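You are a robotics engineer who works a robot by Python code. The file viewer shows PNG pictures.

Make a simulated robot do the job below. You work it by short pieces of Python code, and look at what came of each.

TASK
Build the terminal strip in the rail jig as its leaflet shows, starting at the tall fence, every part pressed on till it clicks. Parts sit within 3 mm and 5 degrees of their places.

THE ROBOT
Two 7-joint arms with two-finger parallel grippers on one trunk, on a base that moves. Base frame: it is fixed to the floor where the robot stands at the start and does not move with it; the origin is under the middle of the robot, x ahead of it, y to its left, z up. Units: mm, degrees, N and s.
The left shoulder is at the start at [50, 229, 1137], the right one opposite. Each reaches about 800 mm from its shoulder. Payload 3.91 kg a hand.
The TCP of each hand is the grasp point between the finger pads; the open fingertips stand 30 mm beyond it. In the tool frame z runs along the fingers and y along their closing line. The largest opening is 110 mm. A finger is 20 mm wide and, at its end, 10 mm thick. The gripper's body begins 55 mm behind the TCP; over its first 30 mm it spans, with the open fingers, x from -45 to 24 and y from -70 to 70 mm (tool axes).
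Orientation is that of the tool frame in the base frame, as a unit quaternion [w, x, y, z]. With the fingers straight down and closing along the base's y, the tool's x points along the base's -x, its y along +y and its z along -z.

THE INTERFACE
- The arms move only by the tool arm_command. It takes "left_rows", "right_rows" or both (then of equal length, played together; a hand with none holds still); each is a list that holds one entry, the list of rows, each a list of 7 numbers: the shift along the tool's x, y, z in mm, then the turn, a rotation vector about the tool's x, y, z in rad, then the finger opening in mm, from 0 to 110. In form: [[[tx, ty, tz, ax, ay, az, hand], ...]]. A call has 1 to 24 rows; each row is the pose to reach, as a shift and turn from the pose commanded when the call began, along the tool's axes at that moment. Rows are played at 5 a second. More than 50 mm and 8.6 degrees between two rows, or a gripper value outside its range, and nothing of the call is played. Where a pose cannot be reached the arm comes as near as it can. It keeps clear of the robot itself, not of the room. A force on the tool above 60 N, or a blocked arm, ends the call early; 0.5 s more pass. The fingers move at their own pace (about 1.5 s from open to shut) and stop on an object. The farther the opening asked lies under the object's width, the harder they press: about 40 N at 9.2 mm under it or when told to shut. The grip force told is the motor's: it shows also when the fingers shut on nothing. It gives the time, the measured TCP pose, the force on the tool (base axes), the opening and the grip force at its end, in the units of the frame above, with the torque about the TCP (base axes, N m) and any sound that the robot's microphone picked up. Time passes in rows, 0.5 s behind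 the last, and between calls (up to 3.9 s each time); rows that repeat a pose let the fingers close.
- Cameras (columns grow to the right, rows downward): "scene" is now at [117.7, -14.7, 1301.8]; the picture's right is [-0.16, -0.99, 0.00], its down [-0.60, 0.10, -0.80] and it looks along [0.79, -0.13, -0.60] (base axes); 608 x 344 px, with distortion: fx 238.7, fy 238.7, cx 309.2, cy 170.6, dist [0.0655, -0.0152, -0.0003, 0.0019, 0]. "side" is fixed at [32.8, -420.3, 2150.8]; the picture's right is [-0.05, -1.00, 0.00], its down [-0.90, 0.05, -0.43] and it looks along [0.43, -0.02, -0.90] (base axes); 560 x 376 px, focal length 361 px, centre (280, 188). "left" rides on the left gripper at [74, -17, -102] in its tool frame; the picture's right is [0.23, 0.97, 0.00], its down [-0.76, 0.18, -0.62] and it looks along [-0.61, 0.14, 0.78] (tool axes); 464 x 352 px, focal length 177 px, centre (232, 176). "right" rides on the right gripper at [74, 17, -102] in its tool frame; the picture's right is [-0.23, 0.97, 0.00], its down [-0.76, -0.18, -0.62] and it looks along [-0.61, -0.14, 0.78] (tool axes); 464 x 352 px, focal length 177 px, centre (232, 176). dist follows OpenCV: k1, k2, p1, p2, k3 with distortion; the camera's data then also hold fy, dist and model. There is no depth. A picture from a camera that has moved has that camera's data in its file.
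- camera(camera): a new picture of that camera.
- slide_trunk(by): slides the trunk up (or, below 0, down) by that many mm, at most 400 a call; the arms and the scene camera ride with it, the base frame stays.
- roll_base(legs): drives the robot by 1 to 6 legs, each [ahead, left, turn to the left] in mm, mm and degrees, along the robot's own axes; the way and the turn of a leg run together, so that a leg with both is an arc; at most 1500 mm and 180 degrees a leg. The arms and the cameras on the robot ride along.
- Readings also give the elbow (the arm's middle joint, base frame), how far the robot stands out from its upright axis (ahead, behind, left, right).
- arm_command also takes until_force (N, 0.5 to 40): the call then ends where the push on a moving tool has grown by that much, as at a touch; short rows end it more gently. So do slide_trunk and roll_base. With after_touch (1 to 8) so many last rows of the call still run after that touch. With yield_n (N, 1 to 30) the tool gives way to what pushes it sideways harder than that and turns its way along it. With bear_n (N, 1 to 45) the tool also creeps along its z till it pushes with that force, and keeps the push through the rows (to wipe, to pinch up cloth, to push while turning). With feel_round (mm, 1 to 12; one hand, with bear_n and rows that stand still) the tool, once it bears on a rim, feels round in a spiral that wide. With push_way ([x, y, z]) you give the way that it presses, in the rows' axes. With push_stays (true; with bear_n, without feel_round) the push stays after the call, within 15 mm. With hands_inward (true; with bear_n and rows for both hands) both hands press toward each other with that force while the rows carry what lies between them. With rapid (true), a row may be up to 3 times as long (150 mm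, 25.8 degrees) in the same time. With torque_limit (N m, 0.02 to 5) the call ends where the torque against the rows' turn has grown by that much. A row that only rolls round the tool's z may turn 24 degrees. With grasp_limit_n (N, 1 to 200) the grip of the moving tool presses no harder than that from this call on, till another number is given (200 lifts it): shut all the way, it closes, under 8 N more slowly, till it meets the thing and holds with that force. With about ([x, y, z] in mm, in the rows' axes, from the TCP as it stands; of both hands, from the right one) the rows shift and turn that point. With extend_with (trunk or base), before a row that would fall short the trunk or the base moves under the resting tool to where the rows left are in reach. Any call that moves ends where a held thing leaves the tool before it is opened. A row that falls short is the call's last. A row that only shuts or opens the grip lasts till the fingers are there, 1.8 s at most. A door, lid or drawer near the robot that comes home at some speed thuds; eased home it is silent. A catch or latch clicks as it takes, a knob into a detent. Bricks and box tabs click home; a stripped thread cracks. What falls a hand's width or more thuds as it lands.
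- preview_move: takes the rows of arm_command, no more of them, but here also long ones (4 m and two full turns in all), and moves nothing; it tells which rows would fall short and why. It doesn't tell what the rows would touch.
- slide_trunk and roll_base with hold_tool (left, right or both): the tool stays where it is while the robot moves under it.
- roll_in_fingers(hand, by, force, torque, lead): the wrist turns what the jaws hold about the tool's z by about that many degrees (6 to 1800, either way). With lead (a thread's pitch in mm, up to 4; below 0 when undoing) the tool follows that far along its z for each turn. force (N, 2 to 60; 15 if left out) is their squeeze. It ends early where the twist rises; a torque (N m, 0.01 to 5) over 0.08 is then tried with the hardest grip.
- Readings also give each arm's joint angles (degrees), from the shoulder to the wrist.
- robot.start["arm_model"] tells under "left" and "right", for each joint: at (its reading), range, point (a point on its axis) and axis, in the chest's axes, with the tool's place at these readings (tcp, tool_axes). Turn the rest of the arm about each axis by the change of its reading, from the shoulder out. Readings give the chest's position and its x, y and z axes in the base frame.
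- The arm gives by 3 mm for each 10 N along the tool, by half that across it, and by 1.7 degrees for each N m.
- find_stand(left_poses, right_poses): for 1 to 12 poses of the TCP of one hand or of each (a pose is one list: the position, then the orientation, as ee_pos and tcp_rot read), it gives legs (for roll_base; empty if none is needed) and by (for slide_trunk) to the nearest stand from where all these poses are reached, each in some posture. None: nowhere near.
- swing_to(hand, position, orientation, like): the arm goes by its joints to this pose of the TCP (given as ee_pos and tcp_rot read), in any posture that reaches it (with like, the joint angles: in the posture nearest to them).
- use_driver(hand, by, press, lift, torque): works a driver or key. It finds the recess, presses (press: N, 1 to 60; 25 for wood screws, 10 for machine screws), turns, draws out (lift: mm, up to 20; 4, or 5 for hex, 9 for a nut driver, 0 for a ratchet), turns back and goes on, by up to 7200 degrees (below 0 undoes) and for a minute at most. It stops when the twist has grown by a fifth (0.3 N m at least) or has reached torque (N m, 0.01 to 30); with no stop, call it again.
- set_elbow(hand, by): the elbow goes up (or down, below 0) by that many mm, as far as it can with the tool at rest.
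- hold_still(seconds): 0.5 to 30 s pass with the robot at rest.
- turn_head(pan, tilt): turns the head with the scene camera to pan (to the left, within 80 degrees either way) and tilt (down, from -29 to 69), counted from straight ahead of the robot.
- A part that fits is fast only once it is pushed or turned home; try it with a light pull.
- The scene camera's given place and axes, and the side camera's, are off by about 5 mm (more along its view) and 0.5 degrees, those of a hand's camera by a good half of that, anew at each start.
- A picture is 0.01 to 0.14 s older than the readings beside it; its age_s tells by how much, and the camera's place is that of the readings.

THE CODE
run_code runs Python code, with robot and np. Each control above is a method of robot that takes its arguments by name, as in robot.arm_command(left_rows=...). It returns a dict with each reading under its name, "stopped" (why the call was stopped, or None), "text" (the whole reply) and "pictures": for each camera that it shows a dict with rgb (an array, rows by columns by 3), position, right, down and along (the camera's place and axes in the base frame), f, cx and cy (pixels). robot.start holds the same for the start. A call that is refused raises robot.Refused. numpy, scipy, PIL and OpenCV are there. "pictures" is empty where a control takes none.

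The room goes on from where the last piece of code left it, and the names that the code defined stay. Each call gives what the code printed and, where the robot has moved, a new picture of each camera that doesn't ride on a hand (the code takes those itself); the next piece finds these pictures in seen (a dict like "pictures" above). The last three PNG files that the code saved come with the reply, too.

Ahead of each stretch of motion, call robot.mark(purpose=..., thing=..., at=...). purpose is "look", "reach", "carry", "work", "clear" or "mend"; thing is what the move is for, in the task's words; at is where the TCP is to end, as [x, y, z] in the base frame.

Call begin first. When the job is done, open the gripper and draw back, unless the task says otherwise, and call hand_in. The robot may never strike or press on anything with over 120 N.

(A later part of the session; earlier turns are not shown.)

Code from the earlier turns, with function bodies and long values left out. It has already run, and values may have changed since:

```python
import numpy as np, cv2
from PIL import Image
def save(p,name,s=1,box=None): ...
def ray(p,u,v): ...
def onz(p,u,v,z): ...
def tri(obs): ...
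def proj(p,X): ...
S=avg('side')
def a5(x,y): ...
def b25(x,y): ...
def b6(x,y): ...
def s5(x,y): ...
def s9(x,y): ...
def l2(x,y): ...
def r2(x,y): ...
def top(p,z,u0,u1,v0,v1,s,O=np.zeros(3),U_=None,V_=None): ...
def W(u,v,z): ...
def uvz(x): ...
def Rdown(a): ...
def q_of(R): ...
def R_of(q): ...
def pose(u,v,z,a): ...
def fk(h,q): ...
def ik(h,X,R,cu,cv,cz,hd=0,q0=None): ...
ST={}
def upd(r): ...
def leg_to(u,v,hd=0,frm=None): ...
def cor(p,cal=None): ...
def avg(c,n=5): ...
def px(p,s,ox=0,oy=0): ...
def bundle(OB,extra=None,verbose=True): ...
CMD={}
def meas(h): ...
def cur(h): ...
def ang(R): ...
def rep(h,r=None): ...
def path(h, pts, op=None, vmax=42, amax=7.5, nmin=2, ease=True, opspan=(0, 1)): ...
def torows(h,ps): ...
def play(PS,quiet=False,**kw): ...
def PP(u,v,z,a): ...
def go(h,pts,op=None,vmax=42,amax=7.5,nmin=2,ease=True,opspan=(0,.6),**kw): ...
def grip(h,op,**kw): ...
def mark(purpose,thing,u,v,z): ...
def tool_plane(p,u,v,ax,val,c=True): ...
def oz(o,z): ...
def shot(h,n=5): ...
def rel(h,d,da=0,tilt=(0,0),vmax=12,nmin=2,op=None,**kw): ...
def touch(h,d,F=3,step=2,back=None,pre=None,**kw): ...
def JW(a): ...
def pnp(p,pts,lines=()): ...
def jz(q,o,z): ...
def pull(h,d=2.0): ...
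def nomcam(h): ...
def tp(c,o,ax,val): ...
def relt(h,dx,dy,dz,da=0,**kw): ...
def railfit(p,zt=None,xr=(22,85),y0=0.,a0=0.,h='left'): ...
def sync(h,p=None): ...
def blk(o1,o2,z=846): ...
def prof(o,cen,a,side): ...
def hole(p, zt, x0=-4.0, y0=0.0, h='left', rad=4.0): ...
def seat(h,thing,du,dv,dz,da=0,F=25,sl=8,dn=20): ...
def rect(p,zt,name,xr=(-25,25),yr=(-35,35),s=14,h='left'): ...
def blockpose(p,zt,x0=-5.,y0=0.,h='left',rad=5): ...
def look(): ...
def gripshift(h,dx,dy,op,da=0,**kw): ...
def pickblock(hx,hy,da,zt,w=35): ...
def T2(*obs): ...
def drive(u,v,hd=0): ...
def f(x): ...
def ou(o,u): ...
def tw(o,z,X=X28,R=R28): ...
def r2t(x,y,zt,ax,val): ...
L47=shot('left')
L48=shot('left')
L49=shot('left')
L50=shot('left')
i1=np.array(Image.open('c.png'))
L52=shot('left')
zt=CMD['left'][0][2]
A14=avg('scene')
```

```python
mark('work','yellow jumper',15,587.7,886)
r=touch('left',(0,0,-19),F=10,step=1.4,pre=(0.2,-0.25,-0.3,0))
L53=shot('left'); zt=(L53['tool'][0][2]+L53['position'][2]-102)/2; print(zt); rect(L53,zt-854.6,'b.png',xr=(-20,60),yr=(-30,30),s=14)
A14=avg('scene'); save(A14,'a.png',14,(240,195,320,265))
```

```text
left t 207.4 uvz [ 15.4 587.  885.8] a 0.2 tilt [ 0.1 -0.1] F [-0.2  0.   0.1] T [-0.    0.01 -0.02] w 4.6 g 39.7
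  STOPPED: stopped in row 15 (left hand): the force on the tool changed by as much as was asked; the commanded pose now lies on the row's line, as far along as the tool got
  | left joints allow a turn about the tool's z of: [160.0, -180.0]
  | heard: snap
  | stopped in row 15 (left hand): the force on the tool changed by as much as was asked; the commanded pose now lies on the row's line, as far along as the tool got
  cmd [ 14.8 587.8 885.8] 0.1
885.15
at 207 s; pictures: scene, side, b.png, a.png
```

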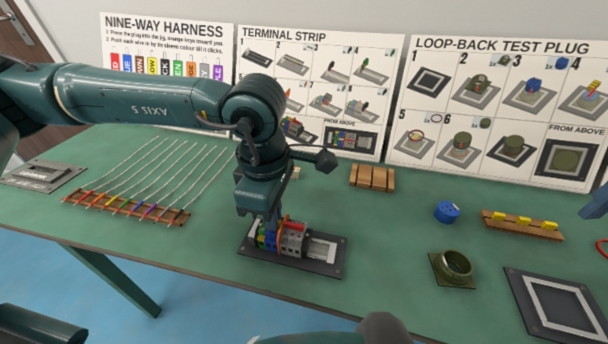

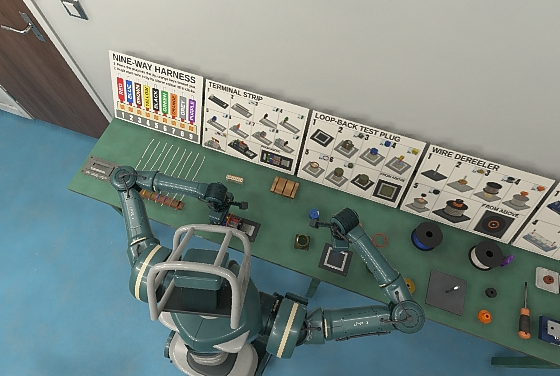

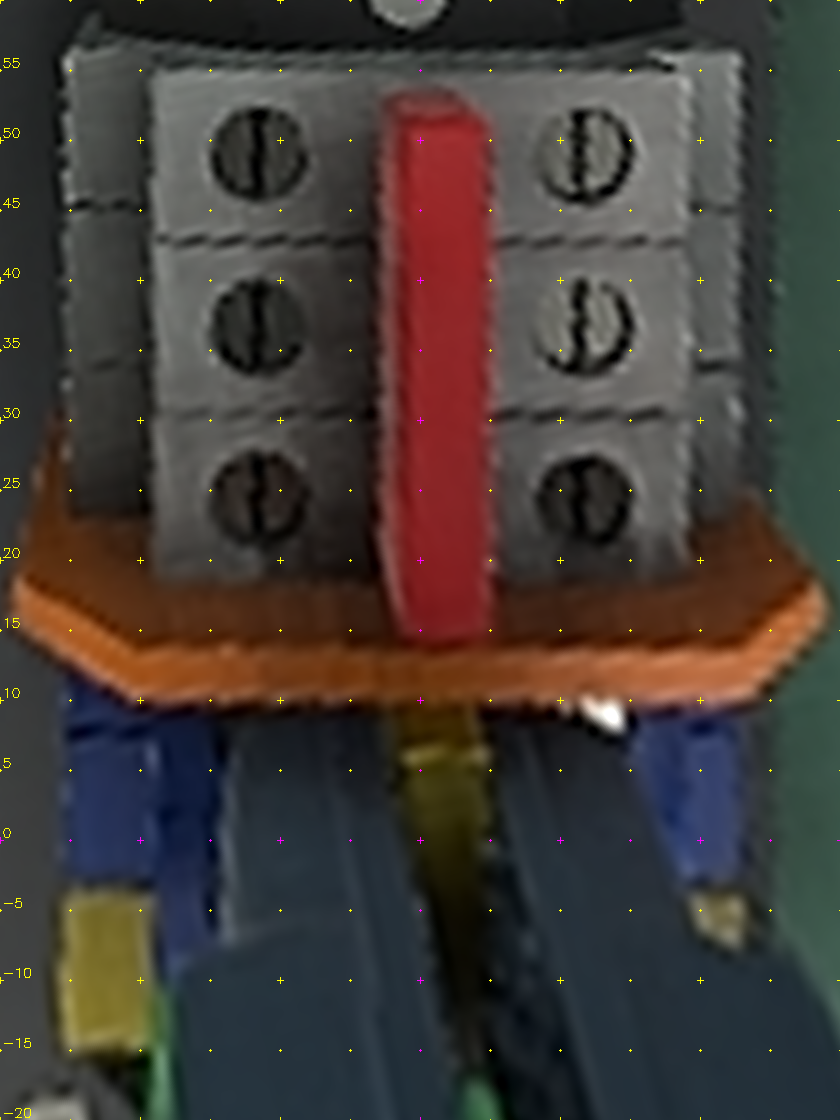

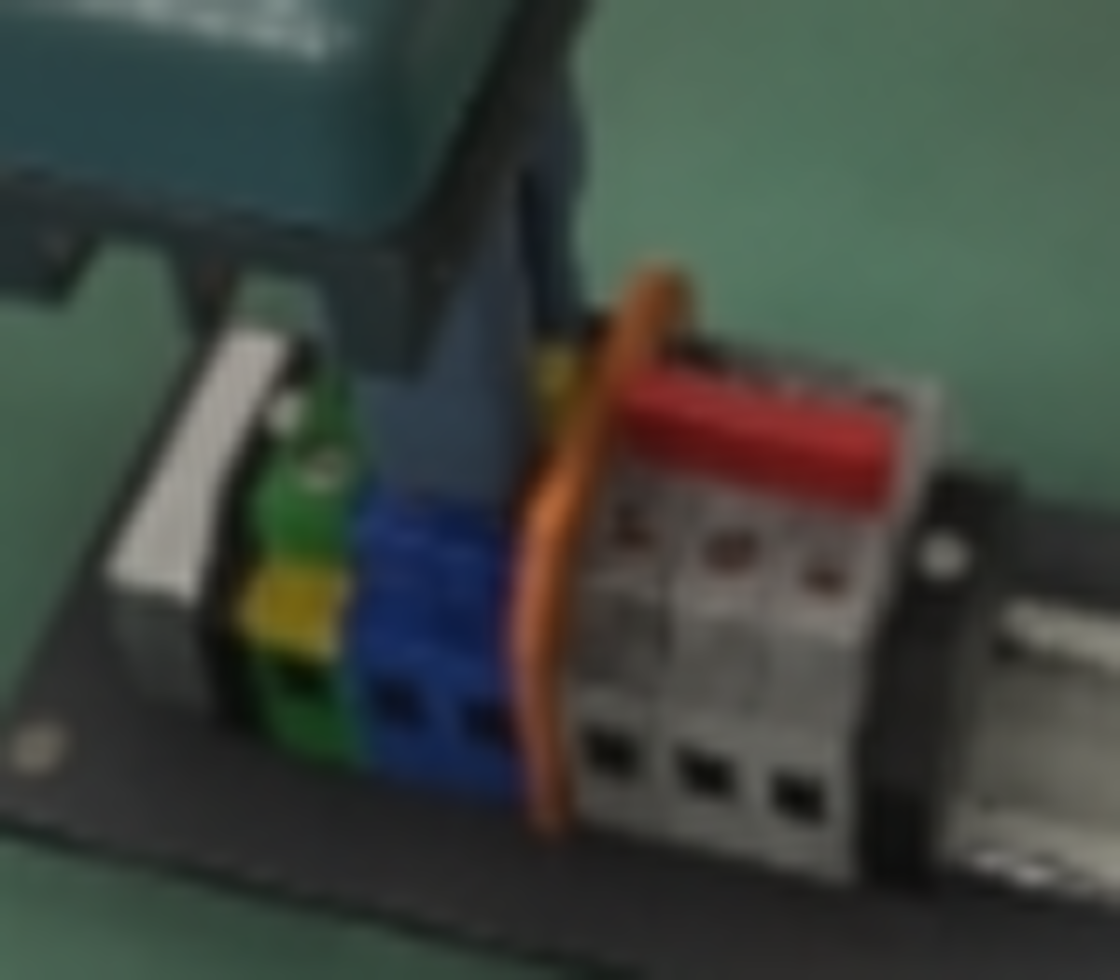

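```python
mark('clear','yellow jumper',-70,610,985)
r=grip('left',22,quiet=True)
r=go('left',[(13,588,920,0),(-70,610,985,0)],op=80,vmax=34,opspan=(.3,1))
L54=shot('left'); save(L54,'l.png',7,(170,0,350,150)); A15=avg('scene'); save(A15,'a.png',7,(220,100,400,290))
S4=avg('side'); save(np.vstack([S['rgb'][110:360],S4['rgb'][110:360]]),'c.png',2.5)
```

```text
left t 209.6 uvz [-69.6 609.1 987. ] a 0.3 tilt [0. 0.] F [ 0.5 -0.7 -0.7] T [ 0.03 -0.03  0.  ] w 79.8 g 0.1
  | left joints allow a turn about the tool's z of: [150.0, -200.0]
at 210 s; pictures: scene, side, l.png, a.png, c.png
```

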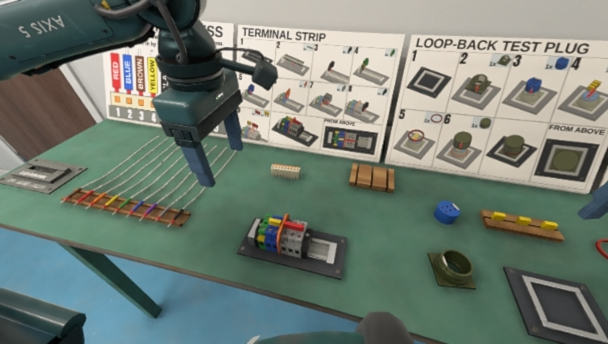

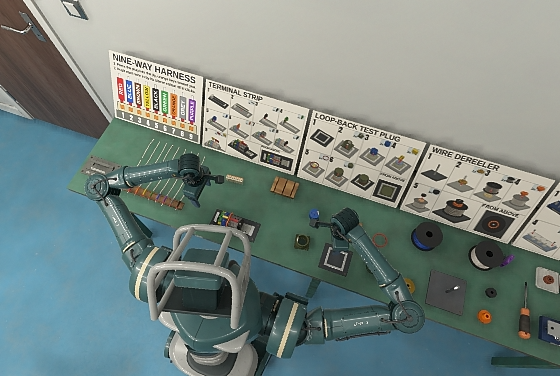

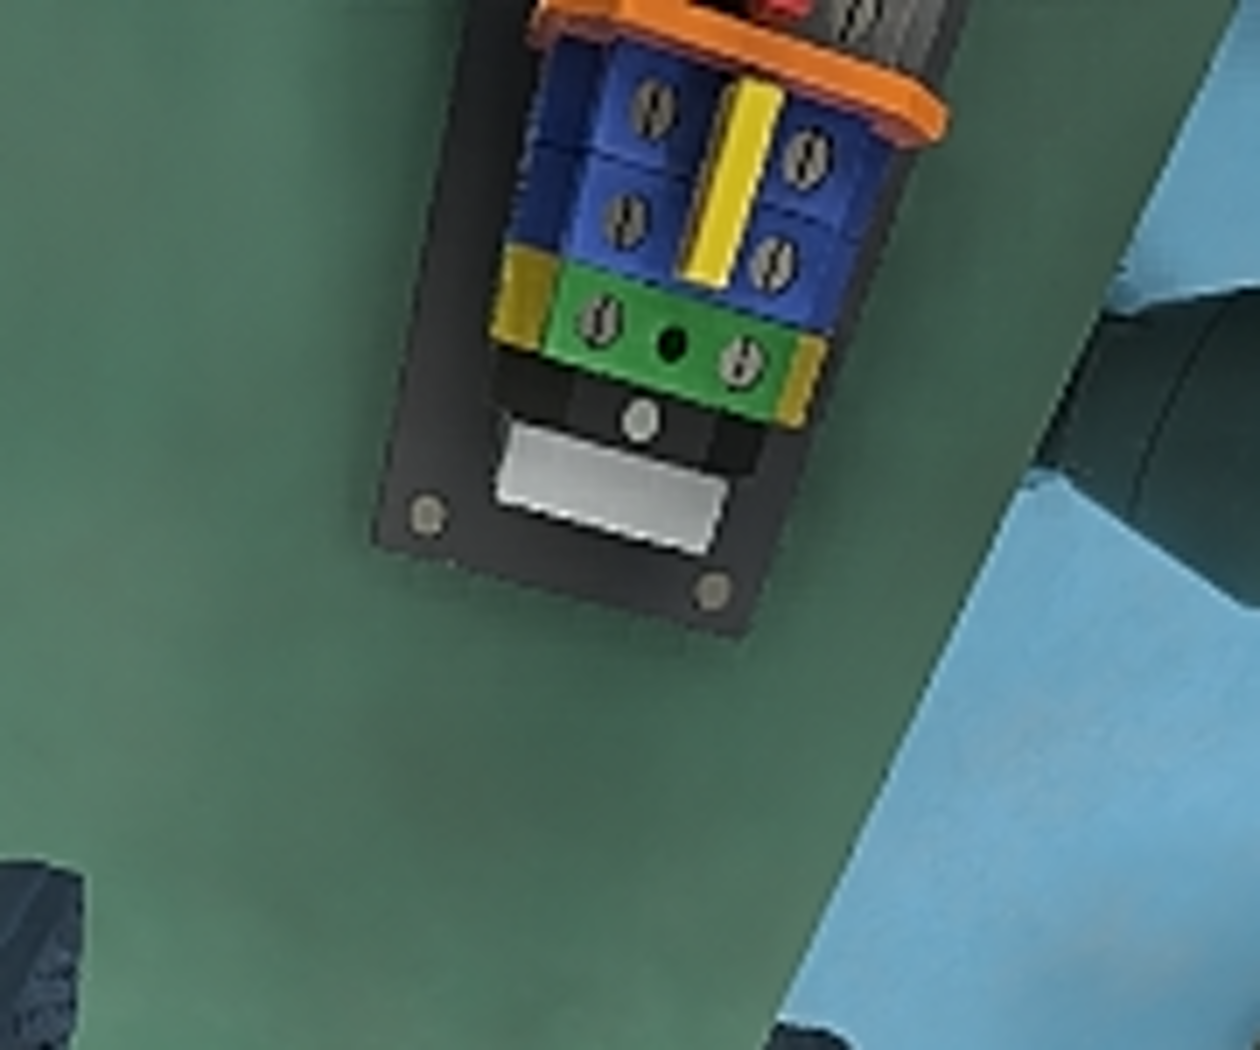

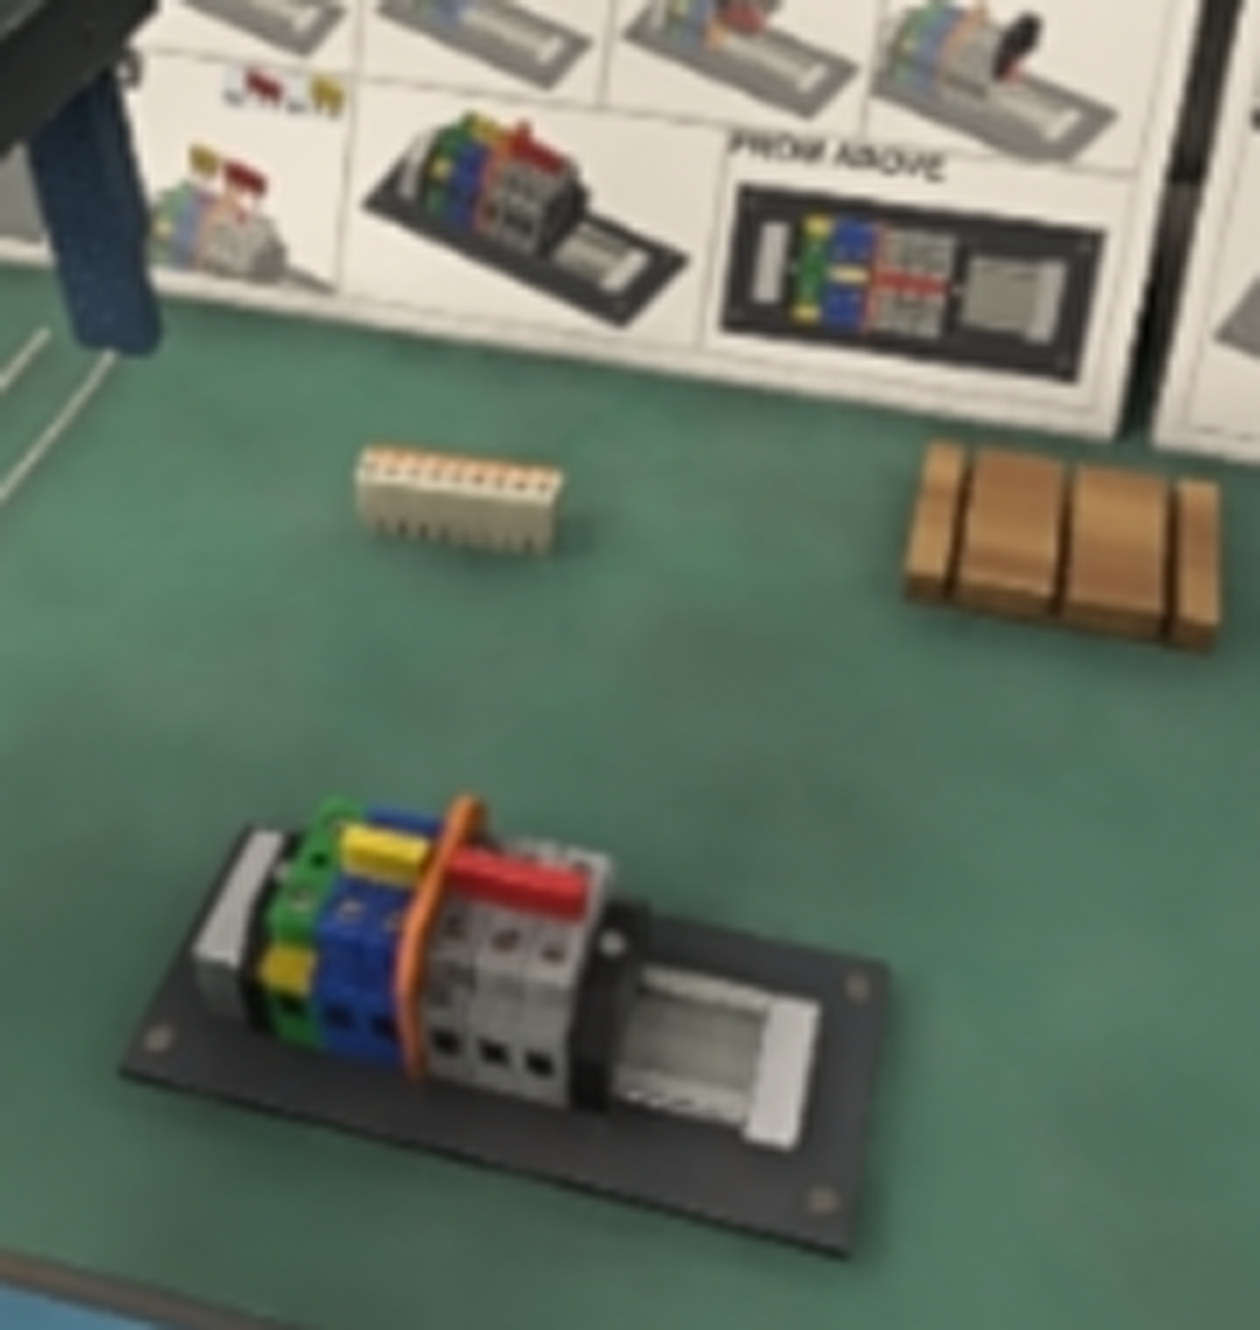

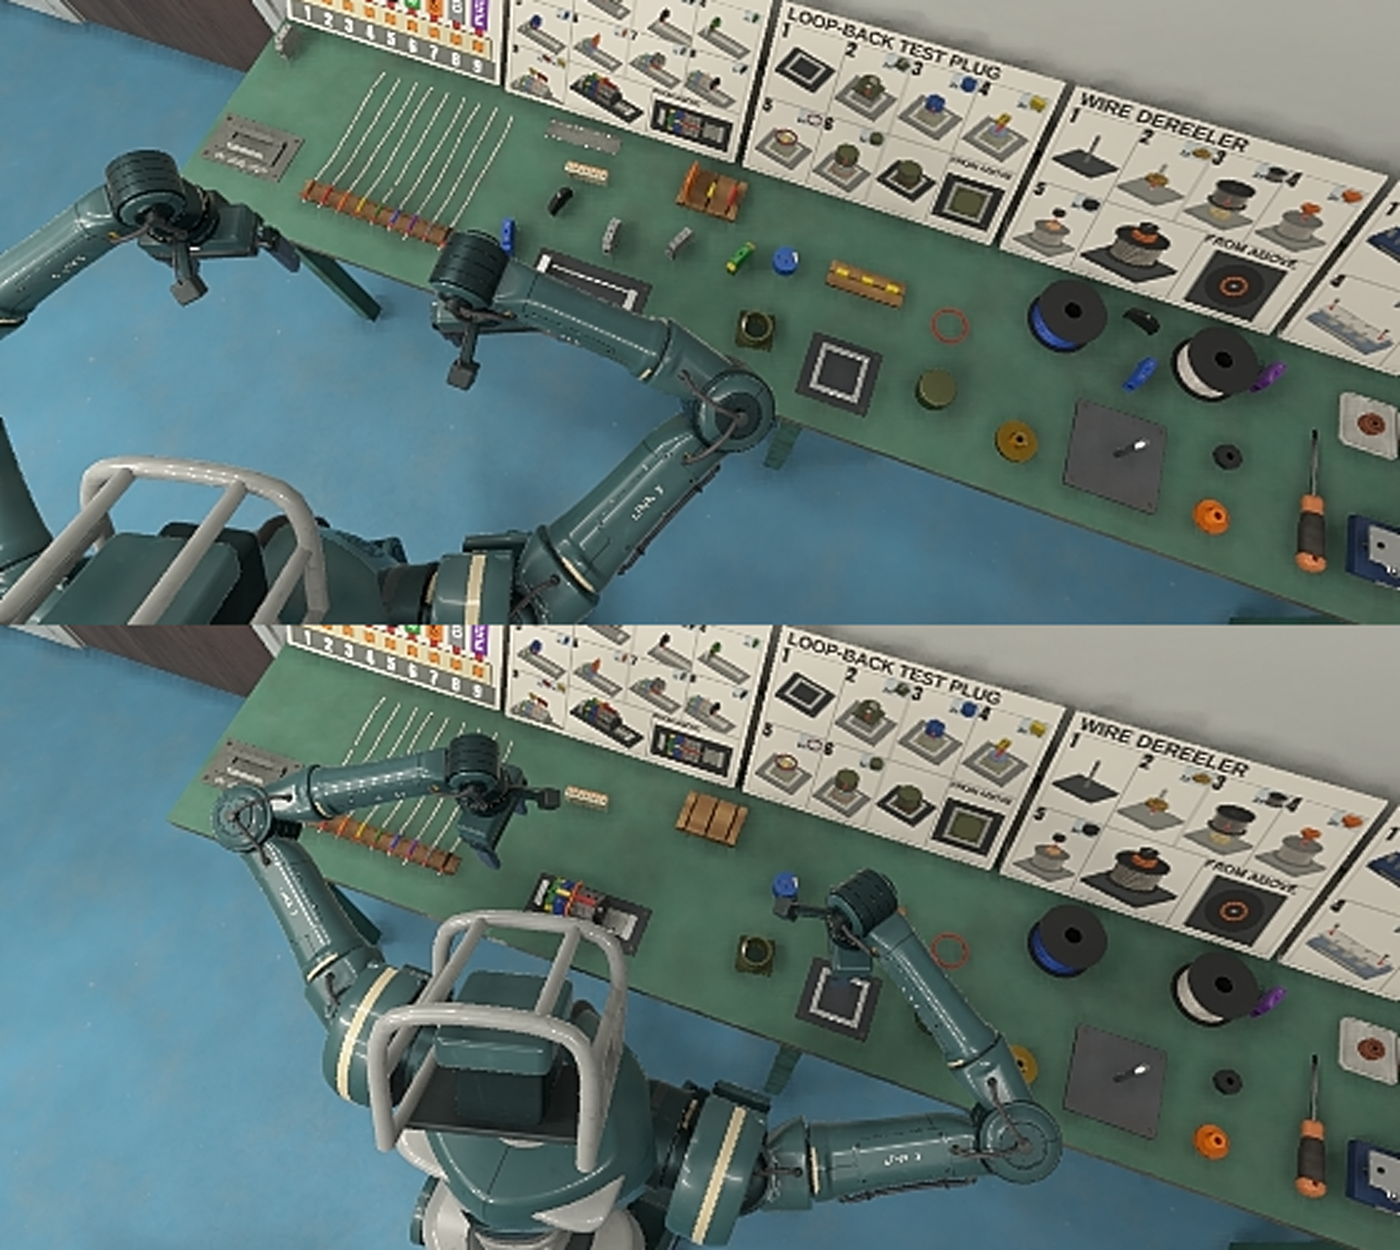

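Request:
hand_in()

```text
Handed in.
```

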